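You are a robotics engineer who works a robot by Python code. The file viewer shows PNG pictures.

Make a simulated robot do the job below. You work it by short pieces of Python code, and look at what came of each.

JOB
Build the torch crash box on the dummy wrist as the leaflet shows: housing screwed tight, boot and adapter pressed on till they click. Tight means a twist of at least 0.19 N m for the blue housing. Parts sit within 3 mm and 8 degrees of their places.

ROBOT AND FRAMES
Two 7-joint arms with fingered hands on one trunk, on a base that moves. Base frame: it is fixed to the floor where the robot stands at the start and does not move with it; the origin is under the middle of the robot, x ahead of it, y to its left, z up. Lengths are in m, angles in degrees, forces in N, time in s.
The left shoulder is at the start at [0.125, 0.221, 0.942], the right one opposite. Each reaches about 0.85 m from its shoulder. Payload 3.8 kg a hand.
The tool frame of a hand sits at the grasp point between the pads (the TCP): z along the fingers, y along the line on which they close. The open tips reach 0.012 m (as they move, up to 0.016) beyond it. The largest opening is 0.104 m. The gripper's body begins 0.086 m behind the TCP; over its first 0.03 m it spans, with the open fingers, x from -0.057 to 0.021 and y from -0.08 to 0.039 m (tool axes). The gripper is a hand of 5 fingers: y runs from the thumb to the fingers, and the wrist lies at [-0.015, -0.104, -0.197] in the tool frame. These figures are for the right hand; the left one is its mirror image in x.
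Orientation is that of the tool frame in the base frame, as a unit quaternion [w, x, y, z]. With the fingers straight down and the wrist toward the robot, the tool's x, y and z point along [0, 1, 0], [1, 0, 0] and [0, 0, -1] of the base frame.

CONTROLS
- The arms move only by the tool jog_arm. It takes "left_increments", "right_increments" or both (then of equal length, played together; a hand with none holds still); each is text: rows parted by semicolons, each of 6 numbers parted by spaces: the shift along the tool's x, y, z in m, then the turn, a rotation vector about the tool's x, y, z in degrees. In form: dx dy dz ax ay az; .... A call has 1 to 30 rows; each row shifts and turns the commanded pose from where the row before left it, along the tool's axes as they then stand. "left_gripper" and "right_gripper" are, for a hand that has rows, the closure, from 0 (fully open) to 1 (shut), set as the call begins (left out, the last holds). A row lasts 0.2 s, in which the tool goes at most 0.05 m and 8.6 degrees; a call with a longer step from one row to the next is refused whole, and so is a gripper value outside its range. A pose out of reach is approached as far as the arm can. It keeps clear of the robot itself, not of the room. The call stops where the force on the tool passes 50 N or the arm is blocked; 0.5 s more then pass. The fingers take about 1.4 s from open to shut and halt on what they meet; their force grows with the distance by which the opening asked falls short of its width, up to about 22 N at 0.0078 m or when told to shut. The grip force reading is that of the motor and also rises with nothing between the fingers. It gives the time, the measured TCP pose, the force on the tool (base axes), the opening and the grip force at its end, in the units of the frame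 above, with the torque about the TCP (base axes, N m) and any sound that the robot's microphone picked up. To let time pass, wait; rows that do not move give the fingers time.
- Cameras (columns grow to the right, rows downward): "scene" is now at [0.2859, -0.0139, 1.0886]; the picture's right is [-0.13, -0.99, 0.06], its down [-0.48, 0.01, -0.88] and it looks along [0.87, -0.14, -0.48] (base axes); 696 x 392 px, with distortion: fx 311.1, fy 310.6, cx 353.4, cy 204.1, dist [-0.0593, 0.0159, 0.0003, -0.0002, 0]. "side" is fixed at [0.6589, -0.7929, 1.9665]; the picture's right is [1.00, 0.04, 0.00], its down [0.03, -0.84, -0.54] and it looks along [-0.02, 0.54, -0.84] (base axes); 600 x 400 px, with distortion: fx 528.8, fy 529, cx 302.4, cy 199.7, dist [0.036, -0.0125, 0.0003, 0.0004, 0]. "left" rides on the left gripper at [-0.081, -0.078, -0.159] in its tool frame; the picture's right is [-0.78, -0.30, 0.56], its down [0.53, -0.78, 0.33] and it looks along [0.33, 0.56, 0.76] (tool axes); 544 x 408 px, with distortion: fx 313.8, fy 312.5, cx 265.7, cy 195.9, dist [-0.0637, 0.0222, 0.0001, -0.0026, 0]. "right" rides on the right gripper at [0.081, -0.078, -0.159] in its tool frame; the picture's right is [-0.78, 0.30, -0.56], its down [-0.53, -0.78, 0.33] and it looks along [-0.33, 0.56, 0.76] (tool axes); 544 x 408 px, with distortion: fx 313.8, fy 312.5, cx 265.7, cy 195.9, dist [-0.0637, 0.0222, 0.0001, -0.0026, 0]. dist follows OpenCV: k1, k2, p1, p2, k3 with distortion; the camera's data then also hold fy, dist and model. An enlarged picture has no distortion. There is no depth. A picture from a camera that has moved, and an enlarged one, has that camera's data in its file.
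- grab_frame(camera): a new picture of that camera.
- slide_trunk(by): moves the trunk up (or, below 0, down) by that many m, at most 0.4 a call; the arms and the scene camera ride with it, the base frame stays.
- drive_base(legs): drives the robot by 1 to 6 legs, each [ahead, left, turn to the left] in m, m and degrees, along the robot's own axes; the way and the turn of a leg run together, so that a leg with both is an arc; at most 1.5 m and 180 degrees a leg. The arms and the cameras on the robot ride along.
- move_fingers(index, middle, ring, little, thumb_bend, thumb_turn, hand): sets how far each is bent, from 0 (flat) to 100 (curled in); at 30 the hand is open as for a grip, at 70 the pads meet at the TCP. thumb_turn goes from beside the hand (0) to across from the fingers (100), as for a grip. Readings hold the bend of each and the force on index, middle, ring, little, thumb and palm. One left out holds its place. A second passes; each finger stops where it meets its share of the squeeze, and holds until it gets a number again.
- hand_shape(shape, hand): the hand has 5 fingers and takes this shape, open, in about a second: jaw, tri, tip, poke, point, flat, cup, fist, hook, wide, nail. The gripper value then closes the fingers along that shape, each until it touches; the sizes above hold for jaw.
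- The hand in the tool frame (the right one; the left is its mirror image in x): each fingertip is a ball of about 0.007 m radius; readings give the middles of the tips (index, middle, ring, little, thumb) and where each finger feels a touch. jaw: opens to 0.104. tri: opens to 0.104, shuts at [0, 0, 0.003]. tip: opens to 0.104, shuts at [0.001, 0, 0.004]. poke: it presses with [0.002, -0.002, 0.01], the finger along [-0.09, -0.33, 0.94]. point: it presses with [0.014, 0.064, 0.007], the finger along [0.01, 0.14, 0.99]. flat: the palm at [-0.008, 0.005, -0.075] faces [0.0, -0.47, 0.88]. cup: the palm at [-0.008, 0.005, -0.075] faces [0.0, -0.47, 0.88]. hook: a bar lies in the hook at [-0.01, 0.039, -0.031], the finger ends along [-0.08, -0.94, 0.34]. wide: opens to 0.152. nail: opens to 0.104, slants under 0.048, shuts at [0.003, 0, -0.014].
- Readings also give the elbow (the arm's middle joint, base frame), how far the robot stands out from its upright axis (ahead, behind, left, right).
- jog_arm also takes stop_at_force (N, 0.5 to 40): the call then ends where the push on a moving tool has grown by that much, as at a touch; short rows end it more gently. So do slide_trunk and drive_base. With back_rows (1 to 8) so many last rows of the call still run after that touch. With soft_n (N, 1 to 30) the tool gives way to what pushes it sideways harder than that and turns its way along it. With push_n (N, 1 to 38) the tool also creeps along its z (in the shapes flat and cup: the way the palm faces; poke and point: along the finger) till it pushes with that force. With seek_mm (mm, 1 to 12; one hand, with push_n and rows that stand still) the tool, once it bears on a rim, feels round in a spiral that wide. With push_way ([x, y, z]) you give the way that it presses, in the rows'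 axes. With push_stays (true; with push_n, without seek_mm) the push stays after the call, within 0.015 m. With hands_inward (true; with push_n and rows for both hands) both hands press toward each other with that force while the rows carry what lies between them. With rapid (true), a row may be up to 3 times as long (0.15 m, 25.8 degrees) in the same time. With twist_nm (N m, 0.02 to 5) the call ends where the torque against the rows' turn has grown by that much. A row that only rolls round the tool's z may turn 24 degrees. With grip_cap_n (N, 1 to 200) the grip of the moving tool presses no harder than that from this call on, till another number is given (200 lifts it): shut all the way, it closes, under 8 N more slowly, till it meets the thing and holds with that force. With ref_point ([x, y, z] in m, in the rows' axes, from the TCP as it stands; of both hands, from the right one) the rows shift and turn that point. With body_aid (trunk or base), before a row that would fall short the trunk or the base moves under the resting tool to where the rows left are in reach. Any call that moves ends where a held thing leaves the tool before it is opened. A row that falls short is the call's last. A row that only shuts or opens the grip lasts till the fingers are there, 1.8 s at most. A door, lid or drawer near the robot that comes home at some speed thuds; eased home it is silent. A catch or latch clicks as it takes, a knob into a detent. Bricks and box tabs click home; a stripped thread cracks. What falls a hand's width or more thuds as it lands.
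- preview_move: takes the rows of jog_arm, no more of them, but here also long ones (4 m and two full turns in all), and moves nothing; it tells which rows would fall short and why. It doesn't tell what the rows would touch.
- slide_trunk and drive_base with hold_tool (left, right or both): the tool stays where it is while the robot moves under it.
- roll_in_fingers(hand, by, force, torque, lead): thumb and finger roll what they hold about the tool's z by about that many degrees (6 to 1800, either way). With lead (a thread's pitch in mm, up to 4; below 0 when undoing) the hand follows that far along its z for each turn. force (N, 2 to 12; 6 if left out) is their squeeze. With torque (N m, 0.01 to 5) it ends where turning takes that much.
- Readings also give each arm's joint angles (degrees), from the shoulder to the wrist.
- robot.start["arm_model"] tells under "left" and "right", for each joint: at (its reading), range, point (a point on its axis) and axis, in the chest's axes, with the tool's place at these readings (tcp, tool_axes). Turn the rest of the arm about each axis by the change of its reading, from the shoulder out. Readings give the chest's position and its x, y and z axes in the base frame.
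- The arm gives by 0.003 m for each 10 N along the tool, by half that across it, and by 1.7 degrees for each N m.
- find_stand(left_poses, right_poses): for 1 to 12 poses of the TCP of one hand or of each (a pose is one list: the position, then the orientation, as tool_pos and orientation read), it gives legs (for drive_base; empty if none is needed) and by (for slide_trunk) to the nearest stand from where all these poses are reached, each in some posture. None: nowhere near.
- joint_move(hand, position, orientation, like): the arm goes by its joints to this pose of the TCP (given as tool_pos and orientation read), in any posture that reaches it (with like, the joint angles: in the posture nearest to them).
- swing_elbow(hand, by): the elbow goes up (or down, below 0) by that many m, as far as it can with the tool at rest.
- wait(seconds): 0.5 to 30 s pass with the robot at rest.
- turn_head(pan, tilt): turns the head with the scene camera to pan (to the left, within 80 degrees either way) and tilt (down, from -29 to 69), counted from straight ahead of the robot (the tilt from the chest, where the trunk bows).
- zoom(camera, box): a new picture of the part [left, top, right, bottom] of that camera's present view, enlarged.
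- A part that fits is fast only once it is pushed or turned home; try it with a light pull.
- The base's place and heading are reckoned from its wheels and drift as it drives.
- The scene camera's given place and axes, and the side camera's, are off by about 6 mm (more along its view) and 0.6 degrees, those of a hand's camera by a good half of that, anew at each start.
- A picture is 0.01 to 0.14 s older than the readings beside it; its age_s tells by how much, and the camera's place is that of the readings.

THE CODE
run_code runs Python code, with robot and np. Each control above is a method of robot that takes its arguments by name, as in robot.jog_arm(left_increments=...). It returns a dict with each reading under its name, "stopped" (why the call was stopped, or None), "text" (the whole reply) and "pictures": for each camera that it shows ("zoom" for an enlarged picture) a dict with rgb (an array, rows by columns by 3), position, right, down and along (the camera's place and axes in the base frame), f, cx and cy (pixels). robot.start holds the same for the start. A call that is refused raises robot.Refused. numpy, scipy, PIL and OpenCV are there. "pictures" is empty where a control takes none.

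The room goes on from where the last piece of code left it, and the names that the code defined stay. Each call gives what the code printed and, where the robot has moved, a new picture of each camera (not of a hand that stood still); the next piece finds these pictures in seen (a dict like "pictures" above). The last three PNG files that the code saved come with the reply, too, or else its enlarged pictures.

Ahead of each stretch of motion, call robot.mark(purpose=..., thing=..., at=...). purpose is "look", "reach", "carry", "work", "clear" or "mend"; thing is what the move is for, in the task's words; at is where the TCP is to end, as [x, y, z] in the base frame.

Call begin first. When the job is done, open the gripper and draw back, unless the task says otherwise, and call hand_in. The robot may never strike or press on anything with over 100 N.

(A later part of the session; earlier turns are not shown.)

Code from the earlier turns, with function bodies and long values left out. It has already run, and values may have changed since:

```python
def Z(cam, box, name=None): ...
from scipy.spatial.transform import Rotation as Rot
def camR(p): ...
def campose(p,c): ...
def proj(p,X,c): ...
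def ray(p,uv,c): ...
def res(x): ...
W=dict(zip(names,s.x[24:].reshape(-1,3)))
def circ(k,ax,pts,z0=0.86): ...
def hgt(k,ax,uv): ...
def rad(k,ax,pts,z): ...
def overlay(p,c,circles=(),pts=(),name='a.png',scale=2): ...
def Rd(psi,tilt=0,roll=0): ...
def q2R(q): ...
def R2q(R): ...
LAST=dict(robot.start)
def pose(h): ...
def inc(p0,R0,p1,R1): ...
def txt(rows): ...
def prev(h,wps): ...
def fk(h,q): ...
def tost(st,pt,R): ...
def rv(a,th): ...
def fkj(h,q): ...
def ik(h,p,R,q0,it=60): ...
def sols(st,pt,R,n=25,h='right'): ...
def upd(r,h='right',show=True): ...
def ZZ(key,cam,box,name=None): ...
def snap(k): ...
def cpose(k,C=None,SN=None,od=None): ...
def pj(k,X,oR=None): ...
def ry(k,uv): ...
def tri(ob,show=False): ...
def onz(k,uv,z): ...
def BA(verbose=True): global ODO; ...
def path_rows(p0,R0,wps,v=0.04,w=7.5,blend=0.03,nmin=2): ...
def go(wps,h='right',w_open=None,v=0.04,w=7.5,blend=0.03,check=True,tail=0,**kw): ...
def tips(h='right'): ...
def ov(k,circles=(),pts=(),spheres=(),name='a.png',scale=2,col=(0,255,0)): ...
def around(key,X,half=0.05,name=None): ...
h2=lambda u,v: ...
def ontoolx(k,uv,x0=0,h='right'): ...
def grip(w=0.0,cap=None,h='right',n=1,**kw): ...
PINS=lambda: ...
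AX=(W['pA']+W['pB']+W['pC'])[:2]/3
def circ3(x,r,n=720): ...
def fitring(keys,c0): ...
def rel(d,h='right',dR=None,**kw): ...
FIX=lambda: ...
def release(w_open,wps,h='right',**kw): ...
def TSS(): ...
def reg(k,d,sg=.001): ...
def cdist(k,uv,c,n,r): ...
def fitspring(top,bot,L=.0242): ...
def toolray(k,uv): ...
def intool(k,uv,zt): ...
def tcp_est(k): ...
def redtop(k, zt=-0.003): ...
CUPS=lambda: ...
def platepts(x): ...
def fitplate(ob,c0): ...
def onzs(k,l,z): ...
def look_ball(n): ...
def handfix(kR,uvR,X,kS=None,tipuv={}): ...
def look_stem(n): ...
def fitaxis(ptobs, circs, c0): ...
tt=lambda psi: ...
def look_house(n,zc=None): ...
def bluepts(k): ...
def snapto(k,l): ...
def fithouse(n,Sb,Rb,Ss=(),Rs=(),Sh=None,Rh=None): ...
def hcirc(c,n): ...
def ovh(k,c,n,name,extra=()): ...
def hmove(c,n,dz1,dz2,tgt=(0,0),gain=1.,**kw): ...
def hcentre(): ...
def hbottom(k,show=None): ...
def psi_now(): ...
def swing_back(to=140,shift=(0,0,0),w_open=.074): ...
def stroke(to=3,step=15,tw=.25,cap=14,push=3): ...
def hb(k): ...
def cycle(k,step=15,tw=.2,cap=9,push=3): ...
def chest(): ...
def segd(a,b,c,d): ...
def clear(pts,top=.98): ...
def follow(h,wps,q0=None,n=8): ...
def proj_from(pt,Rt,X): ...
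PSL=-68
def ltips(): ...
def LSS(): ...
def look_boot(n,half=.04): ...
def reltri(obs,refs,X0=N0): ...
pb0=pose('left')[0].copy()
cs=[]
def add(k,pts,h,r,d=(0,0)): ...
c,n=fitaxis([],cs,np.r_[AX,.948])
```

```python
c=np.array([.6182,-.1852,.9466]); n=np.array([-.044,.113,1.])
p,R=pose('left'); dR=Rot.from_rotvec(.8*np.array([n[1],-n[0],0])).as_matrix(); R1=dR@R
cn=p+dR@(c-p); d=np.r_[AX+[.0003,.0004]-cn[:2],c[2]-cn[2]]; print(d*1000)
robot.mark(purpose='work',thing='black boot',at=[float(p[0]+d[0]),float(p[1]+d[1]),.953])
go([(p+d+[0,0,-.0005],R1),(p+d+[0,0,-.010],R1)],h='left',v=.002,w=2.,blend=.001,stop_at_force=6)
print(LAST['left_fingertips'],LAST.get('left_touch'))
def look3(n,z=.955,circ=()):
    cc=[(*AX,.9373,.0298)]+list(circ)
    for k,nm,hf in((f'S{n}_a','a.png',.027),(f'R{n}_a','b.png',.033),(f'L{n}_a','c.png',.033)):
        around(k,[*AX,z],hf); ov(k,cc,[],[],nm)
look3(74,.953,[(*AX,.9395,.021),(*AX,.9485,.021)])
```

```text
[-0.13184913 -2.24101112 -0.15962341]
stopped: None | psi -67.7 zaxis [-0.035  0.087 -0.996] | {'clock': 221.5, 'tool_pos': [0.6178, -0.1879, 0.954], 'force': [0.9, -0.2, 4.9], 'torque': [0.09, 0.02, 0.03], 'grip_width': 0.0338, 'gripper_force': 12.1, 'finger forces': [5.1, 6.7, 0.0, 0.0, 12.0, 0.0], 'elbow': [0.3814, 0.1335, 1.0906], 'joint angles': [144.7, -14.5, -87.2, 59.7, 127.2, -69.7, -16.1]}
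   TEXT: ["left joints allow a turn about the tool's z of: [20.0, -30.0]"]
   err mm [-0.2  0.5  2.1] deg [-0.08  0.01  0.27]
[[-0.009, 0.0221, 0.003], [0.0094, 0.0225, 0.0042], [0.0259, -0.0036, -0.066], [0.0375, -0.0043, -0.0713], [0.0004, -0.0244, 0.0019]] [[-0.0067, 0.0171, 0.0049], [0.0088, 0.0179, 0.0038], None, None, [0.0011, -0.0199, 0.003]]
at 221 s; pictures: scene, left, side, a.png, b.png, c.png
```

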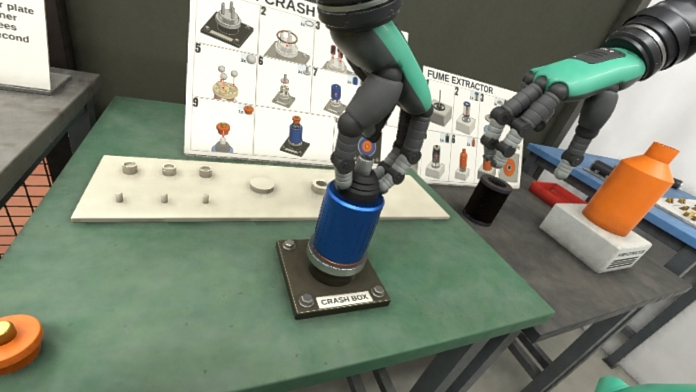

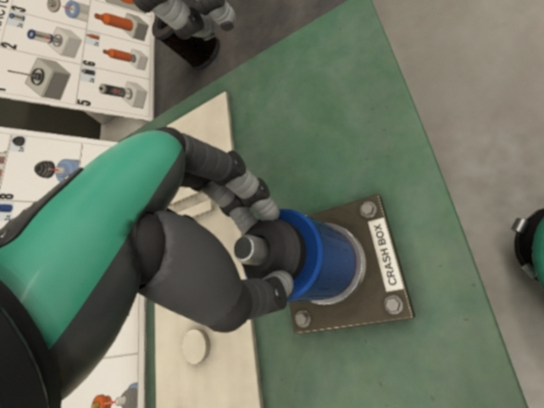

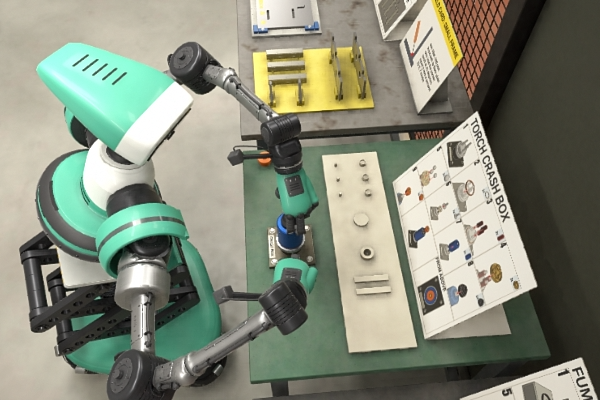

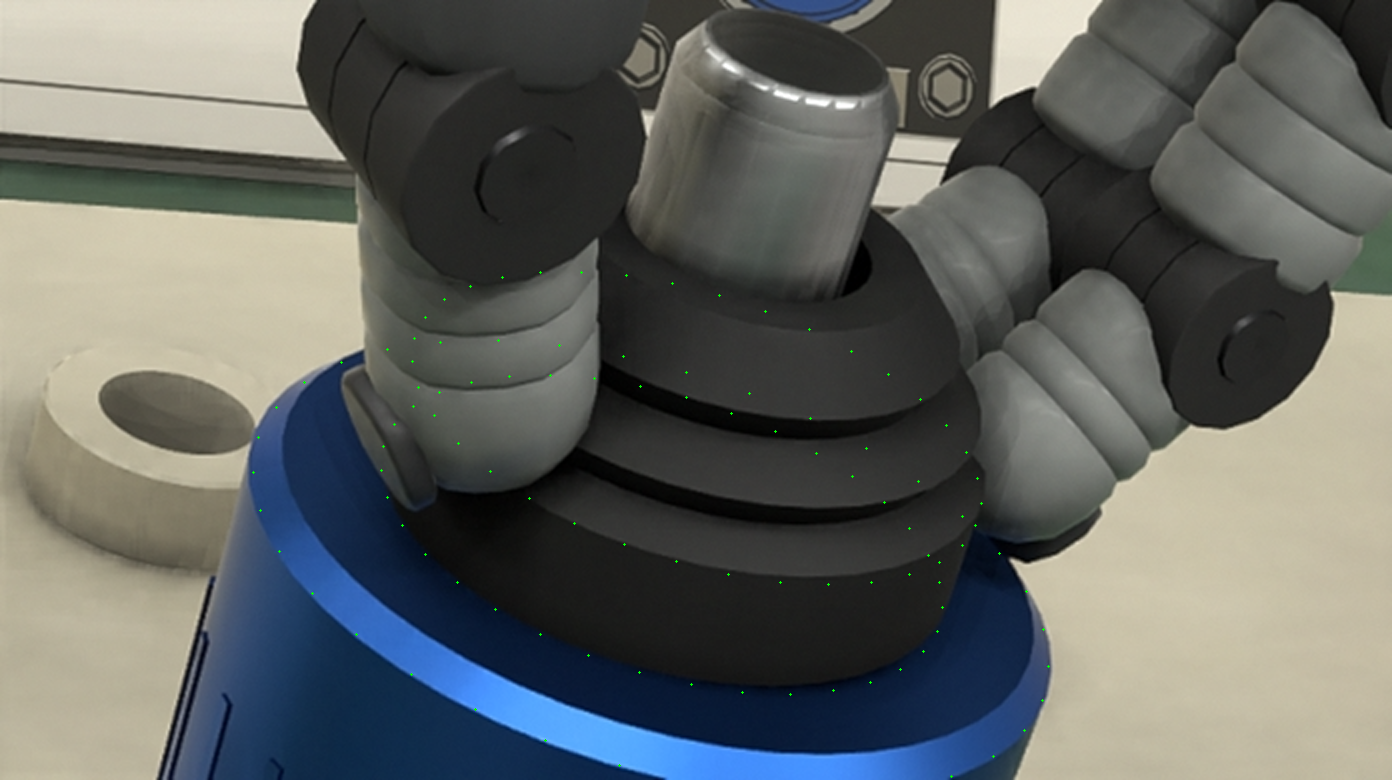

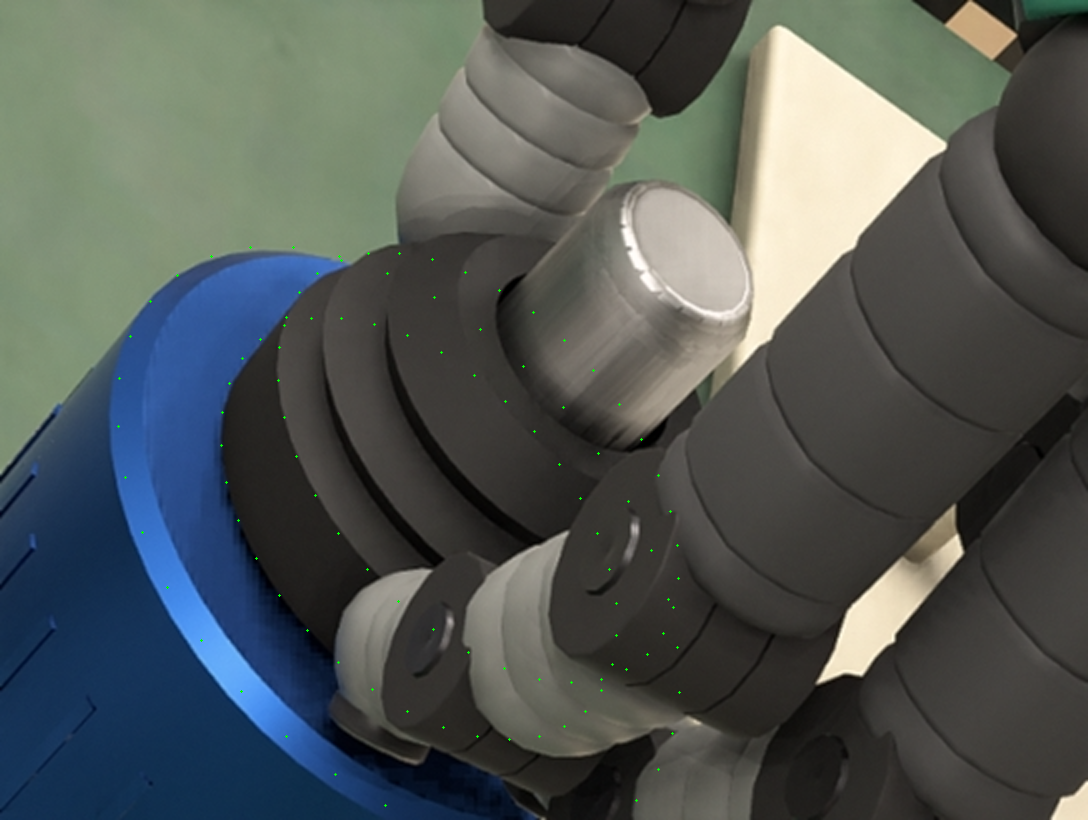

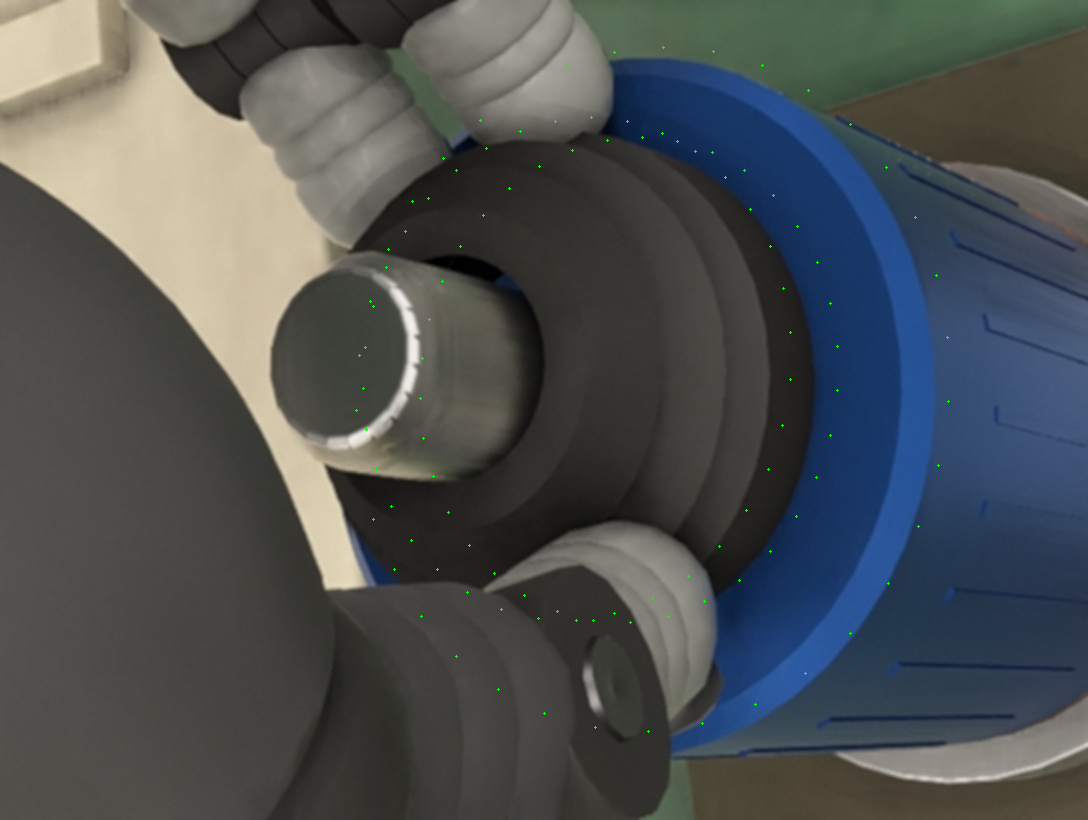

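```python
p,R=pose('left'); down=(R.T@np.array([0,0,-1.])).tolist()
r=upd(robot.jog_arm(left_increments=txt([np.zeros(6)]*6),push_n=13,push_way=down),'left')
print(LAST['left_fingertips'],LAST.get('left_touch'),LAST.get('left_mean force'))
look3(75,.953,[(*AX,.9395,.021),(*AX,.9485,.021)])
```

```text
stopped: None | psi -67.8 zaxis [-0.032  0.089 -0.995] | {'clock': 222.8, 'tool_pos': [0.6176, -0.188, 0.9541], 'force': [1.0, -0.5, 13.0], 'torque': [0.25, 0.1, -0.01], 'grip_width': 0.0345, 'gripper_force': 11.9, 'finger forces': [5.4, 6.5, 0.0, 0.0, 16.2, 0.1], 'elbow': [0.3833, 0.1346, 1.0887], 'joint angles': [144.5, -14.5, -87.2, 59.9, 126.9, -69.5, -16.0]}
   TEXT: ["left joints allow a turn about the tool's z of: [20.0, -30.0]", 'heard: snap']
[[-0.009, 0.0221, 0.003], [0.0094, 0.0225, 0.0042], [0.0259, -0.0036, -0.066], [0.0375, -0.0043, -0.0713], [0.0004, -0.0244, 0.0019]] [[-0.0071, 0.0177, 0.004], [0.0076, 0.0178, 0.0039], None, None, [-0.0003, -0.02, 0.0041]] [0.11, -0.19, 10.05]
at 223 s; pictures: scene, side, a.png, b.png, c.png
```

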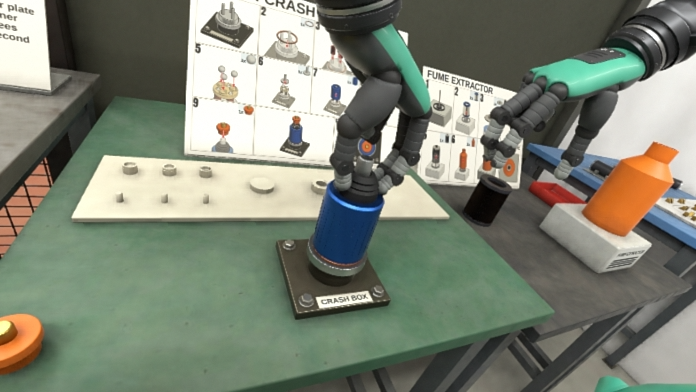

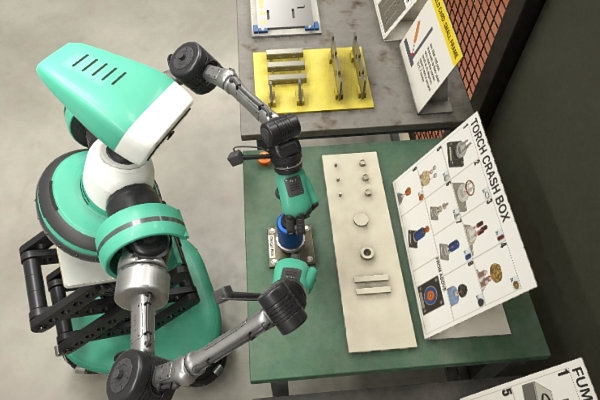

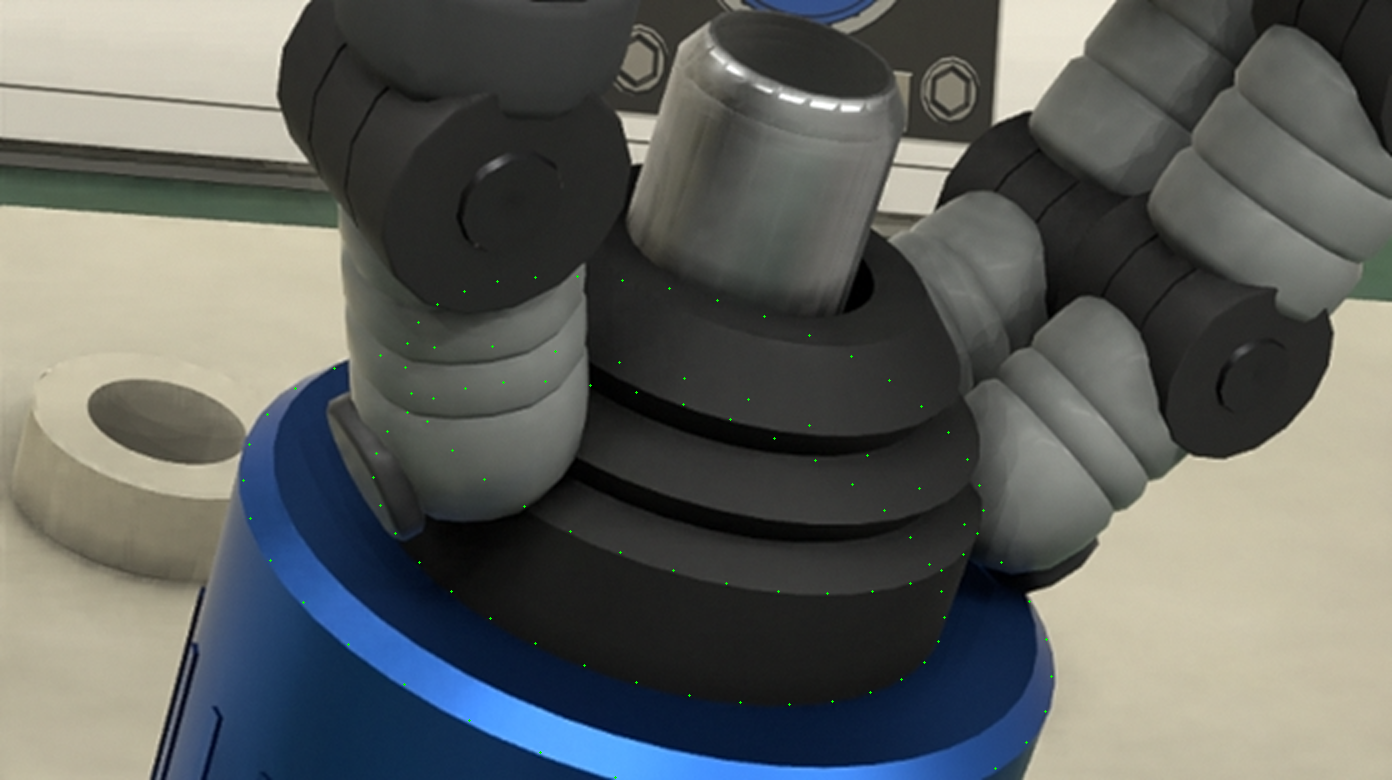

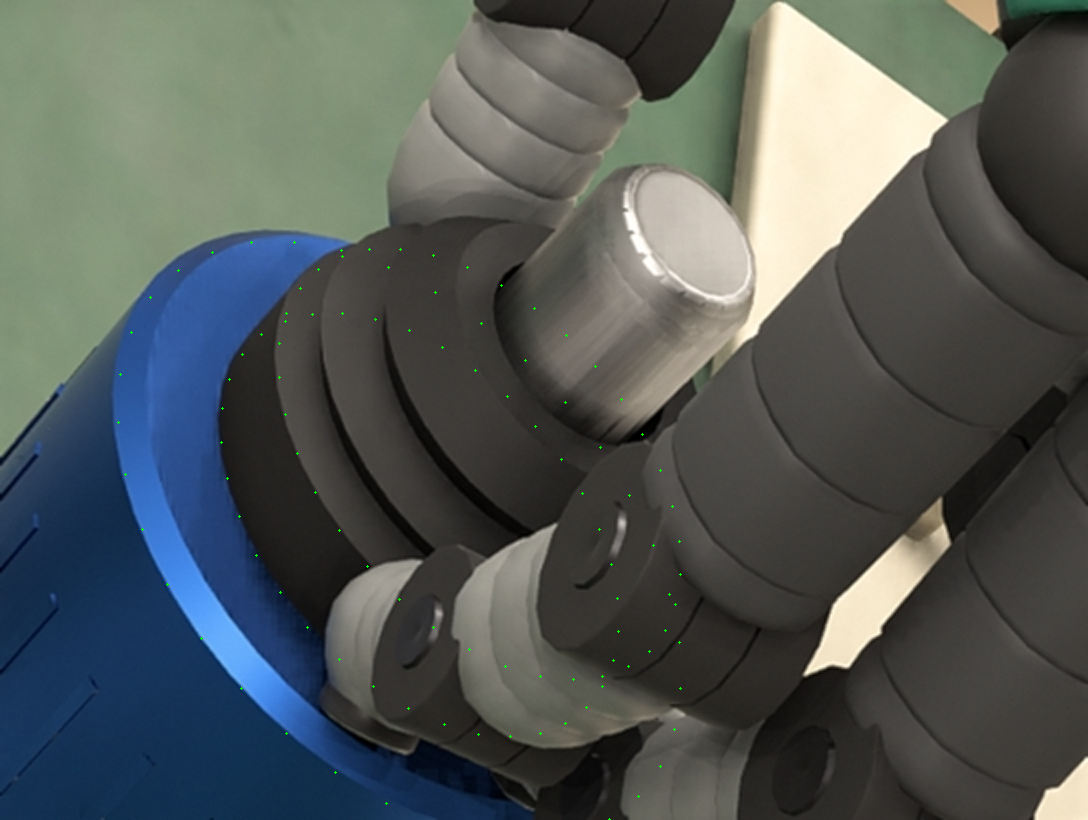

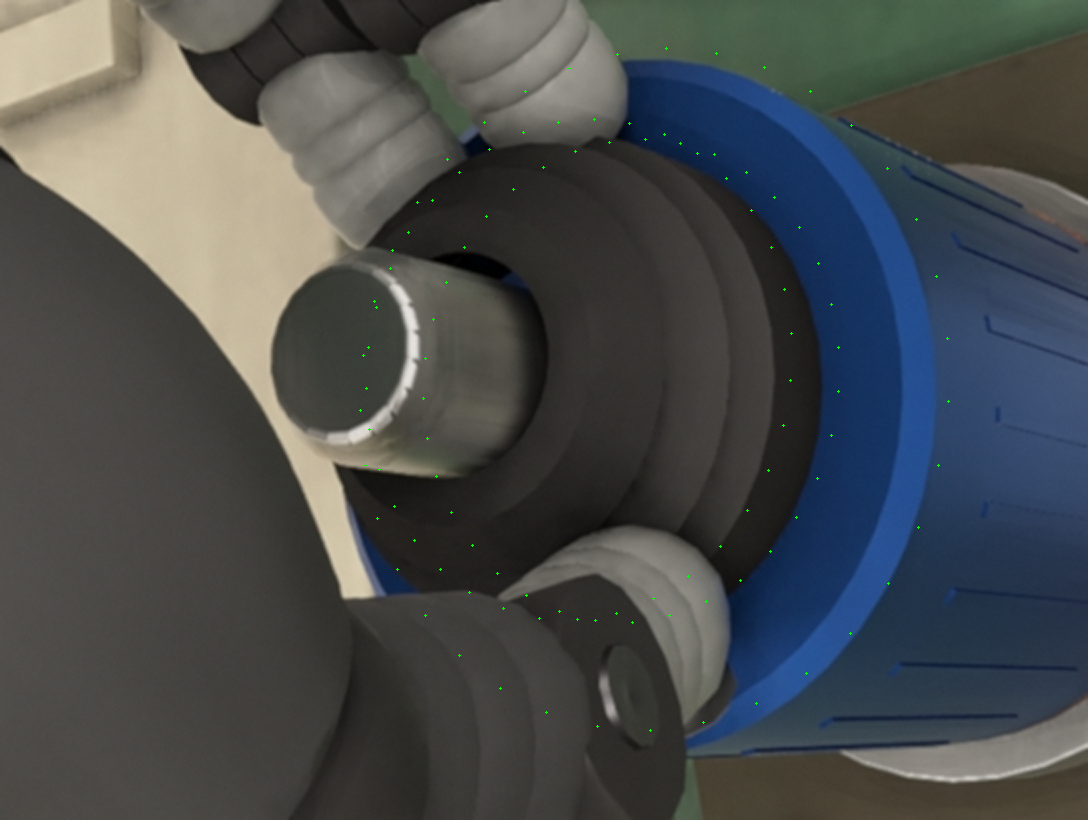

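```python
p,R=pose('left'); upw=(R.T@np.array([0,0,1.])).tolist()
r=upd(robot.jog_arm(left_increments=txt([np.zeros(6)]*5),push_n=3,push_way=upw),'left')
print(LAST['left_fingertips'],LAST.get('left_touch'),LAST.get('left_mean force'))
around('S76_a',[*AX,.953],.027); ov('S76_a',[(*AX,.9373,.0298),(*AX,.9395,.021),(*AX,.9485,.021)],[],[],'a.png')
A0=W['adap']
around('S76_b',A0-[0,0,.012],.035); ov('S76_b',[(*A0,.005),(*A0[:2],.841,.019),(*A0[:2],.834,.019),(*A0[:2],.820,.015)],[],[],'b.png')
```

```text
stopped: None | psi -68.1 zaxis [-0.031  0.088 -0.996] | {'clock': 224.3, 'tool_pos': [0.6172, -0.1879, 0.9633], 'force': [-0.5, -1.7, 2.1], 'torque': [-0.09, -0.01, 0.01], 'grip_width': 0.0258, 'gripper_force': 5.2, 'finger forces': [0.8, 3.7, 0.0, 0.1, 2.7, 0.0], 'elbow': [0.3809, 0.1328, 1.0914], 'joint angles': [145.0, -14.9, -86.0, 58.2, 127.0, -71.0, -16.5]}
   TEXT: ["left joints allow a turn about the tool's z of: [20.0, -30.0]"]
[[-0.0087, 0.017, 0.0027], [0.0093, 0.0199, 0.0043], [0.0245, -0.0059, -0.0632], [0.0369, -0.0056, -0.0687], [-0.0009, -0.0207, 0.0031]] [[-0.0067, 0.0134, 0.0074], [0.0051, 0.0171, 0.0117], None, None, [-0.0001, -0.0152, 0.0051]] [-0.6, -0.9, 2.03]
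at 224 s; pictures: scene, left, side, a.png, b.png
```

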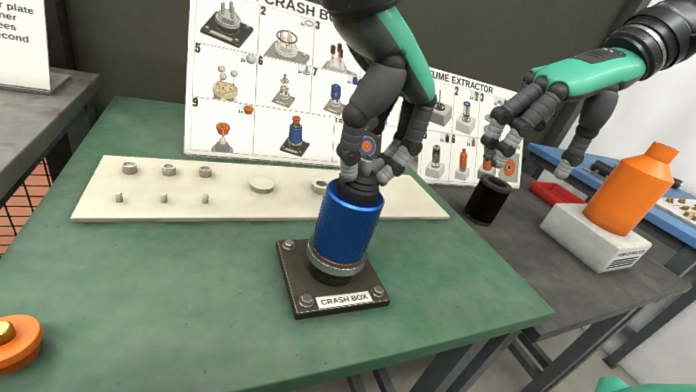

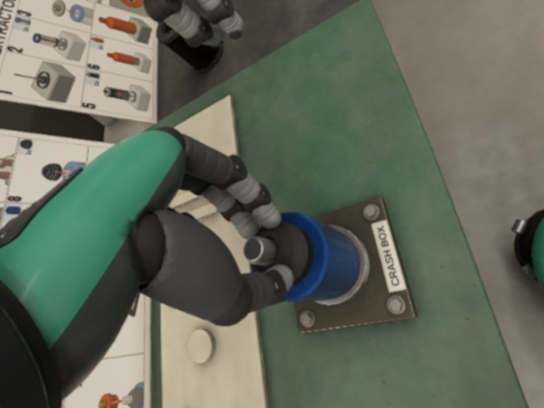

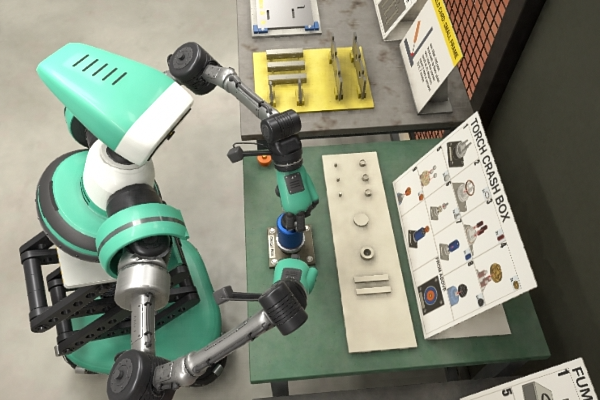

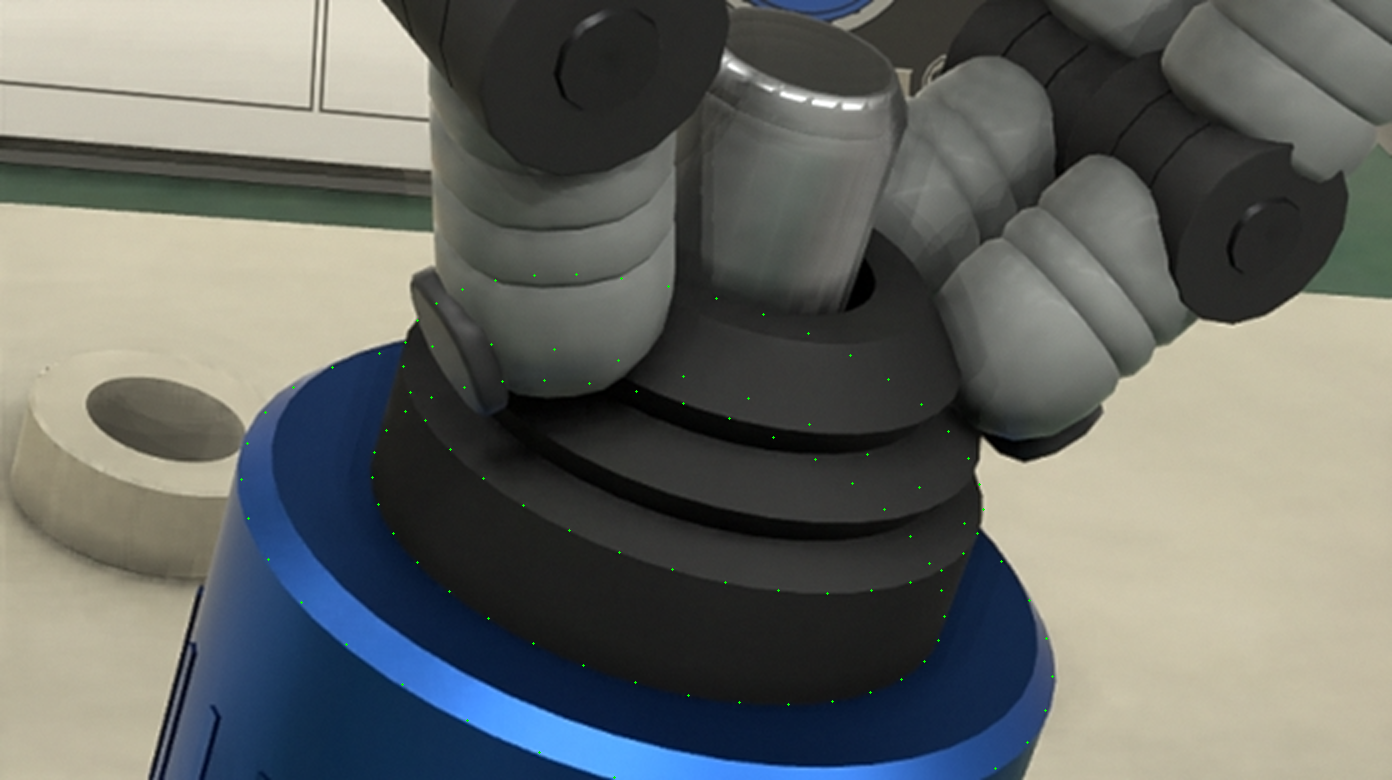

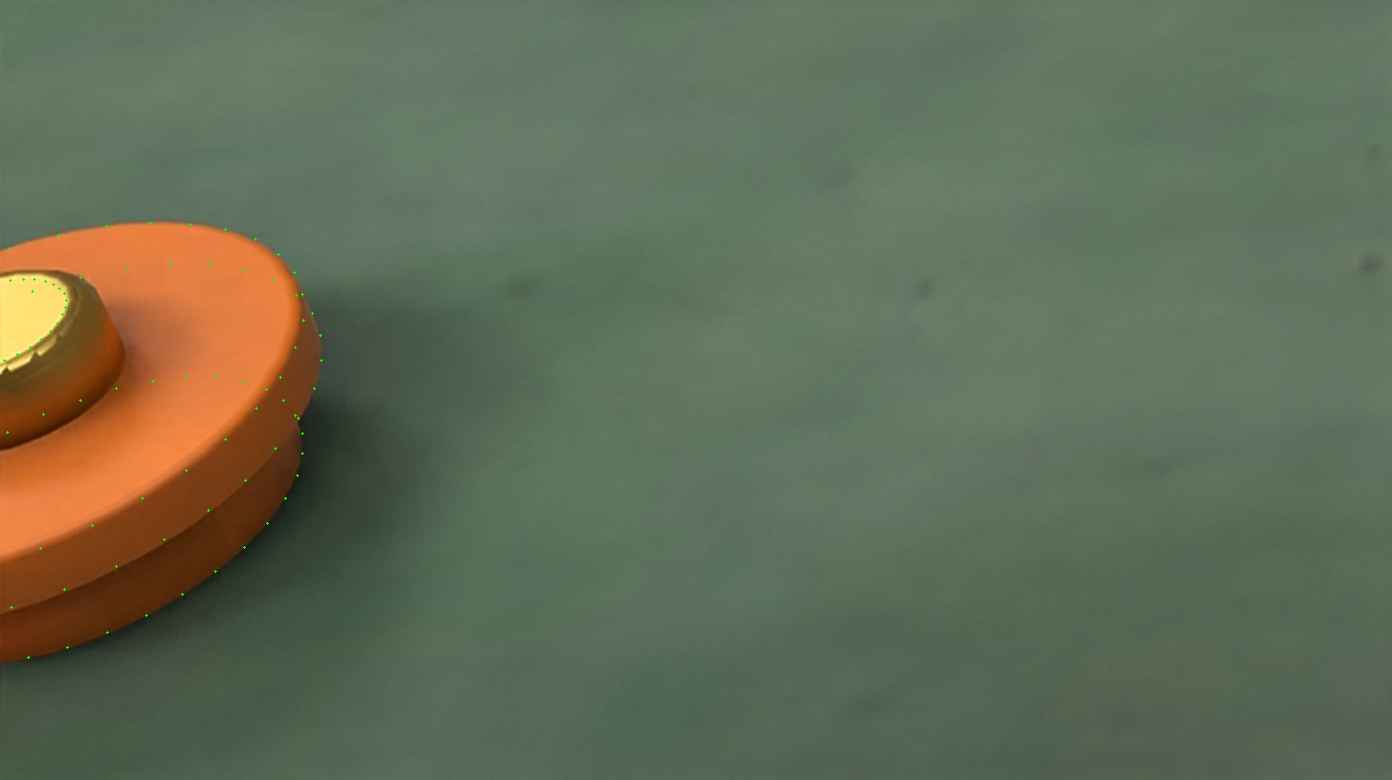

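```python
p,R=pose('left'); T=np.array([.6172,-.1867,.9508])
robot.mark(purpose='work',thing='black boot',at=T.tolist())
release(.05,[(np.r_[T[:2],p[2]-.002],Rd(PSL)),(T,Rd(PSL))],h='left',v=.006,w=4.,blend=.003)
print(np.round(ltips(),4))
cc=[(*AX,.9373,.0298),(*AX,.9395,.021),(*AX,.9485,.021)]
around('S77_a',[*AX,.95],.03); ov('S77_a',cc,[],LSS(),'a.png')
around('R77_a',[*AX,.95],.04); ov('R77_a',cc,[],LSS(),'b.png')
```

```text
stopped: None | psi -68.1 zaxis [-0.002  0.002 -1.   ] | {'clock': 227.0, 'tool_pos': [0.6177, -0.1868, 0.9502], 'force': [0.0, 0.2, -0.2], 'torque': [0.02, -0.01, 0.01], 'grip_width': 0.0497, 'gripper_force': 0.1, 'finger forces': [0.1, 0.0, 0.0, 0.0, 0.0, 0.1], 'elbow': [0.3843, 0.1604, 1.0825], 'joint angles': [141.7, -9.7, -86.0, 66.8, 125.0, -63.7, -14.6]}
   TEXT: ["left joints allow a turn about the tool's z of: [30.0, -50.0]"]
[[ 0.6219 -0.2199  0.9467]
 [ 0.6367 -0.2129  0.9463]
 [ 0.6385 -0.1705  1.0052]
 [ 0.6483 -0.1661  1.0123]
 [ 0.6048 -0.1558  0.947 ]]
at 227 s; pictures: scene, left, side, a.png, b.png
```

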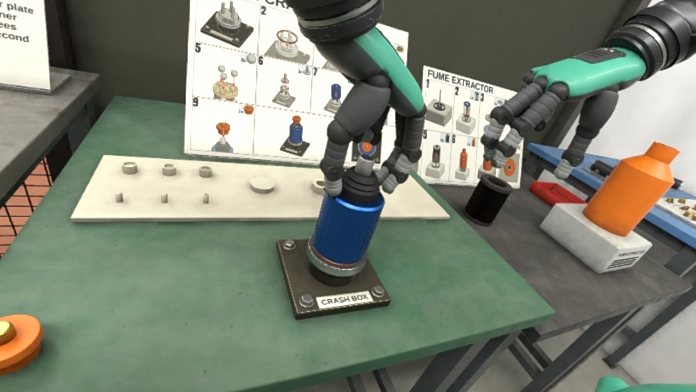

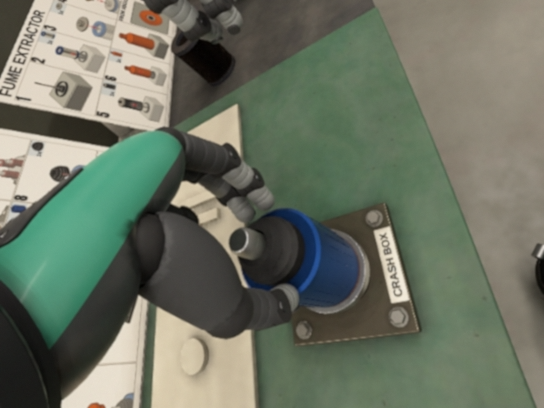

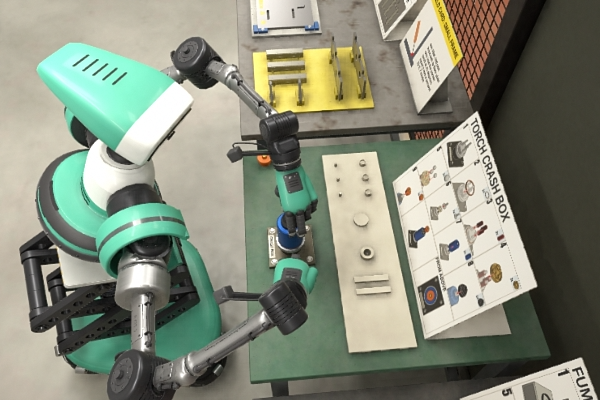

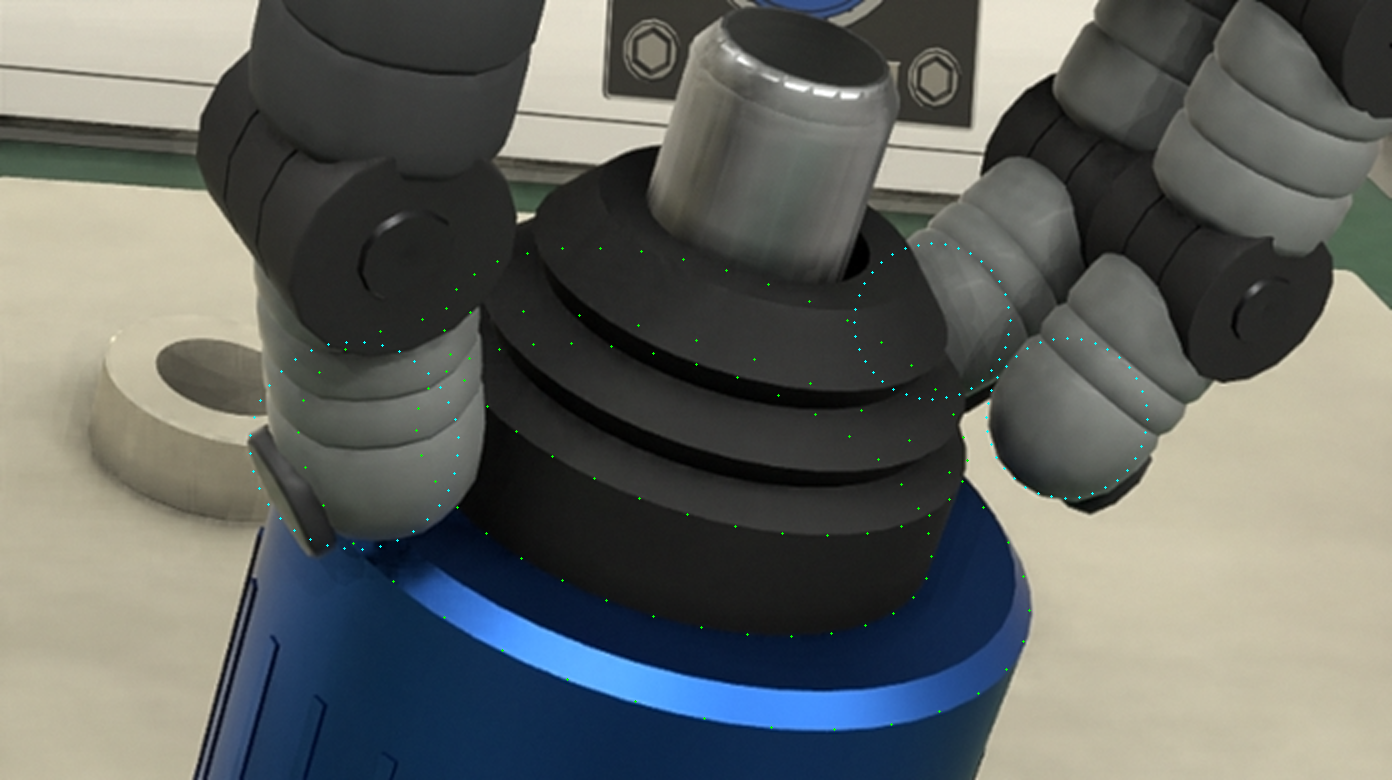

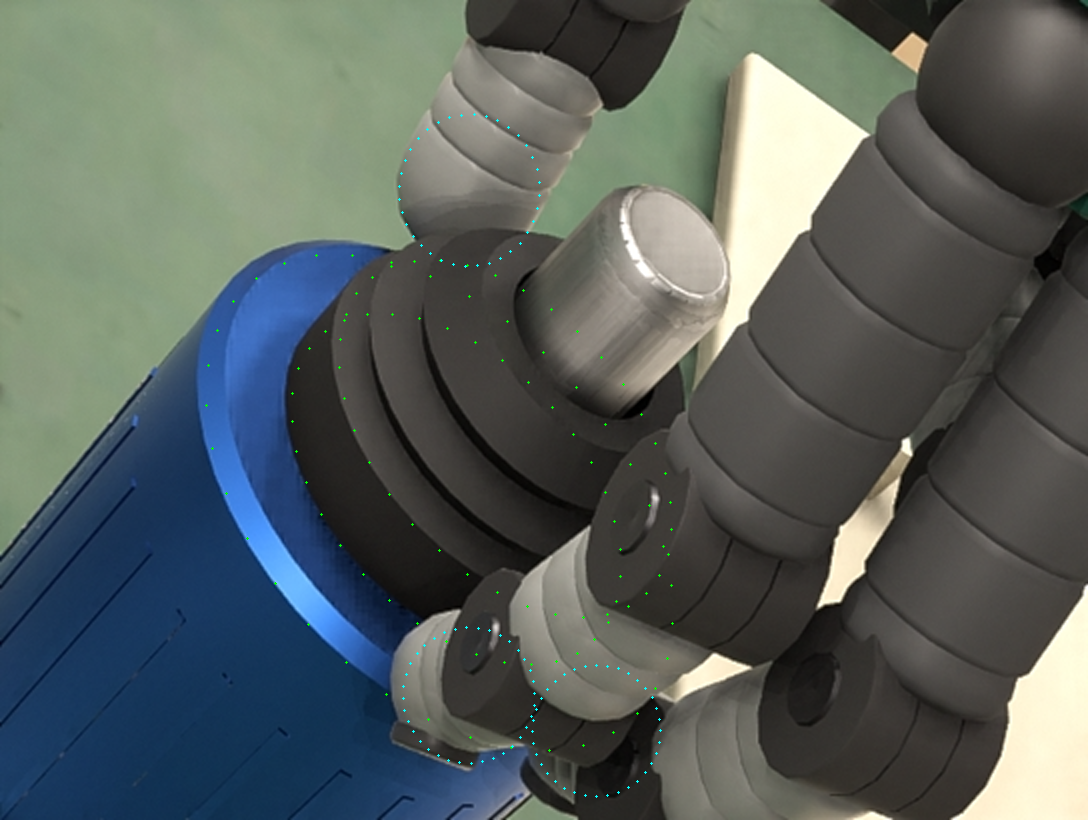

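```python
grip(0.0,cap=12,h='left')
p,R=pose('left'); u=R.T@np.array([0,0,.0006])
r=upd(robot.jog_arm(left_increments=txt([np.r_[u,0,0,0]]*4+[np.zeros(6)]*2),stop_at_force=4),'left')
print(LAST.get('left_touch'),r.get('left_mean force'))
around('S78_a',[*AX,.95],.03); ov('S78_a',cc,[],[],'a.png')
```

```text
stopped: None | psi -68.0 zaxis [ 0.  0. -1.] | {'clock': 228.1, 'tool_pos': [0.6192, -0.1879, 0.9499], 'force': [0.6, -0.6, 0.4], 'torque': [-0.08, -0.06, 0.04], 'grip_width': 0.0372, 'gripper_force': 6.4, 'finger forces': [2.5, 3.0, 0.0, 0.0, 5.0, 0.0], 'elbow': [0.3843, 0.1604, 1.0825], 'joint angles': [141.7, -9.7, -86.0, 66.8, 125.0, -63.6, -14.5]}
   TEXT: ["left joints allow a turn about the tool's z of: [30.0, -50.0]"]
stopped: None | psi -68.1 zaxis [-0.004  0.001 -1.   ] | {'clock': 229.4, 'tool_pos': [0.6183, -0.1855, 0.9506], 'force': [-2.2, 0.6, -2.8], 'torque': [0.02, 0.0, 0.0], 'grip_width': 0.0349, 'gripper_force': 12.0, 'finger forces': [5.8, 4.0, 0.0, 0.0, 11.2, 0.1], 'elbow': [0.3859, 0.1621, 1.0795], 'joint angles': [141.8, -9.6, -85.9, 66.9, 125.0, -63.9, -14.5]}
   TEXT: ["left joints allow a turn about the tool's z of: [30.0, -50.0]"]
[[-0.0064, 0.019, 0.0045], [0.0077, 0.0189, 0.0033], None, None, [0.0007, -0.021, 0.0028]] [-1.49, 0.79, -2.78]
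at 229 s; pictures: scene, left, side, a.png
```

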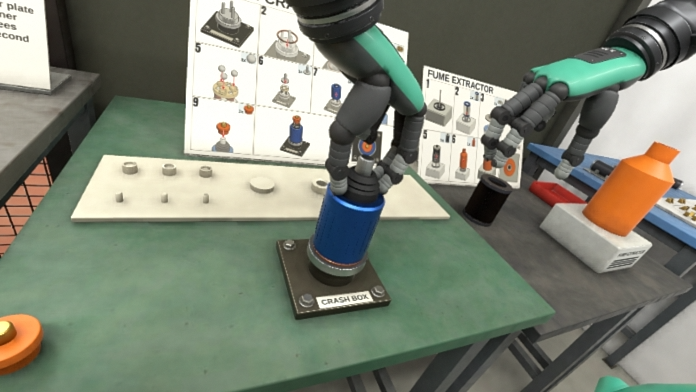

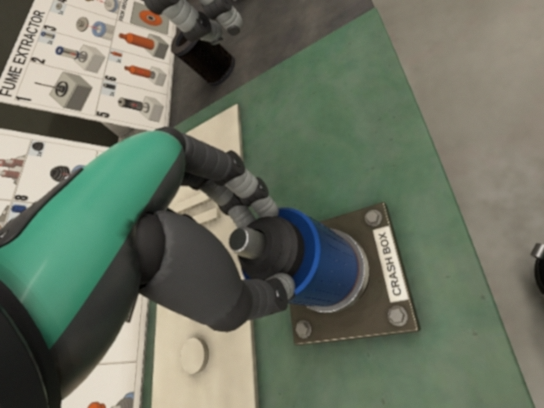

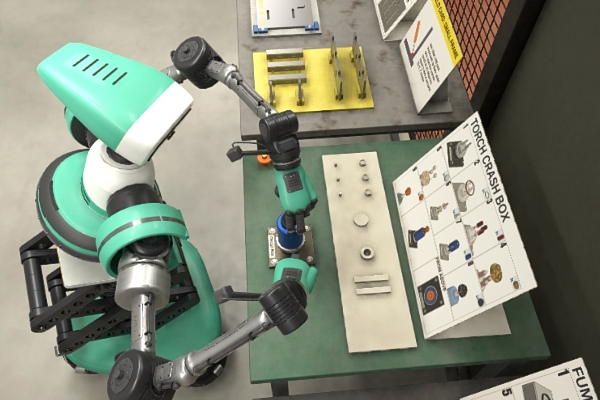

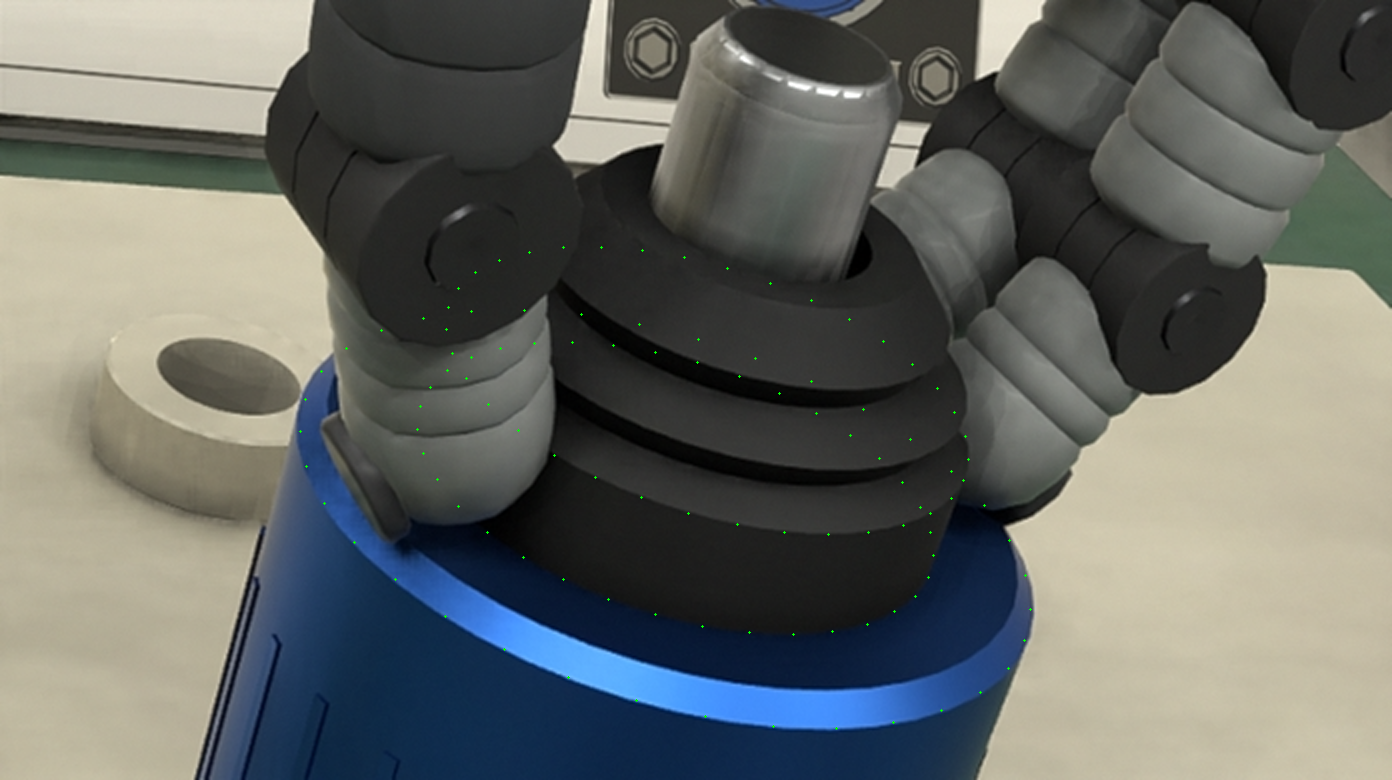

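```python
p,R=pose('left'); R1=Rd(PSL); A0=W['adap']
off=R1@np.array([.0003,-.0008,0]); TA=np.r_[A0[:2]-off[:2],.8422]
robot.mark(purpose='reach',thing='orange adapter',at=TA.tolist())
wps=[(np.r_[p[:2],1.008],R1),(np.array([.595,-.11,1.005]),R1),(TA+[0,0,.06],R1),(TA,R1)]
rows=[np.zeros(6)]+path_rows(p,R,wps,v=.035,blend=.02)
print(len(rows),robot.preview_move(left_increments=txt(rows))['text'].split('\n')[0])
release(.058,wps,h='left',v=.035,blend=.02)
print(np.round(ltips(),4))
ac=[(*A0,.005),(*A0[:2],.841,.019),(*A0[:2],.834,.019)]
around('S79_a',A0-[0,0,.012],.04); ov('S79_a',ac,[],LSS(),'a.png')
around('L79_a',A0-[0,0,.012],.05); ov('L79_a',ac,[],LSS(),'b.png')
around('R79_a',A0-[0,0,.012],.05); ov('R79_a',ac,[],LSS(),'c.png')
```

```text
15 every row is in reach
stopped: None | psi -68.1 zaxis [-0.002  0.002 -1.   ] | {'clock': 233.9, 'tool_pos': [0.5322, 0.0675, 0.8457], 'force': [-0.3, 0.3, 0.2], 'torque': [-0.01, 0.0, -0.02], 'grip_width': 0.0594, 'gripper_force': 0.0, 'finger forces': [0.1, 0.0, 0.0, 0.0, 0.0, 0.0], 'elbow': [0.2591, 0.3814, 1.0142], 'joint angles': [131.0, 42.6, -92.2, 112.6, 121.0, -60.2, -26.3]}
   TEXT: ["left joints allow a turn about the tool's z of: [150.0, -210.0]"]
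[[0.537  0.0307 0.8417]
 [0.5538 0.0378 0.8413]
 [0.5527 0.0833 0.9012]
 [0.5626 0.0883 0.9082]
 [0.5175 0.1028 0.843 ]]
at 234 s; pictures: scene, left, side, a.png, b.png, c.png
```

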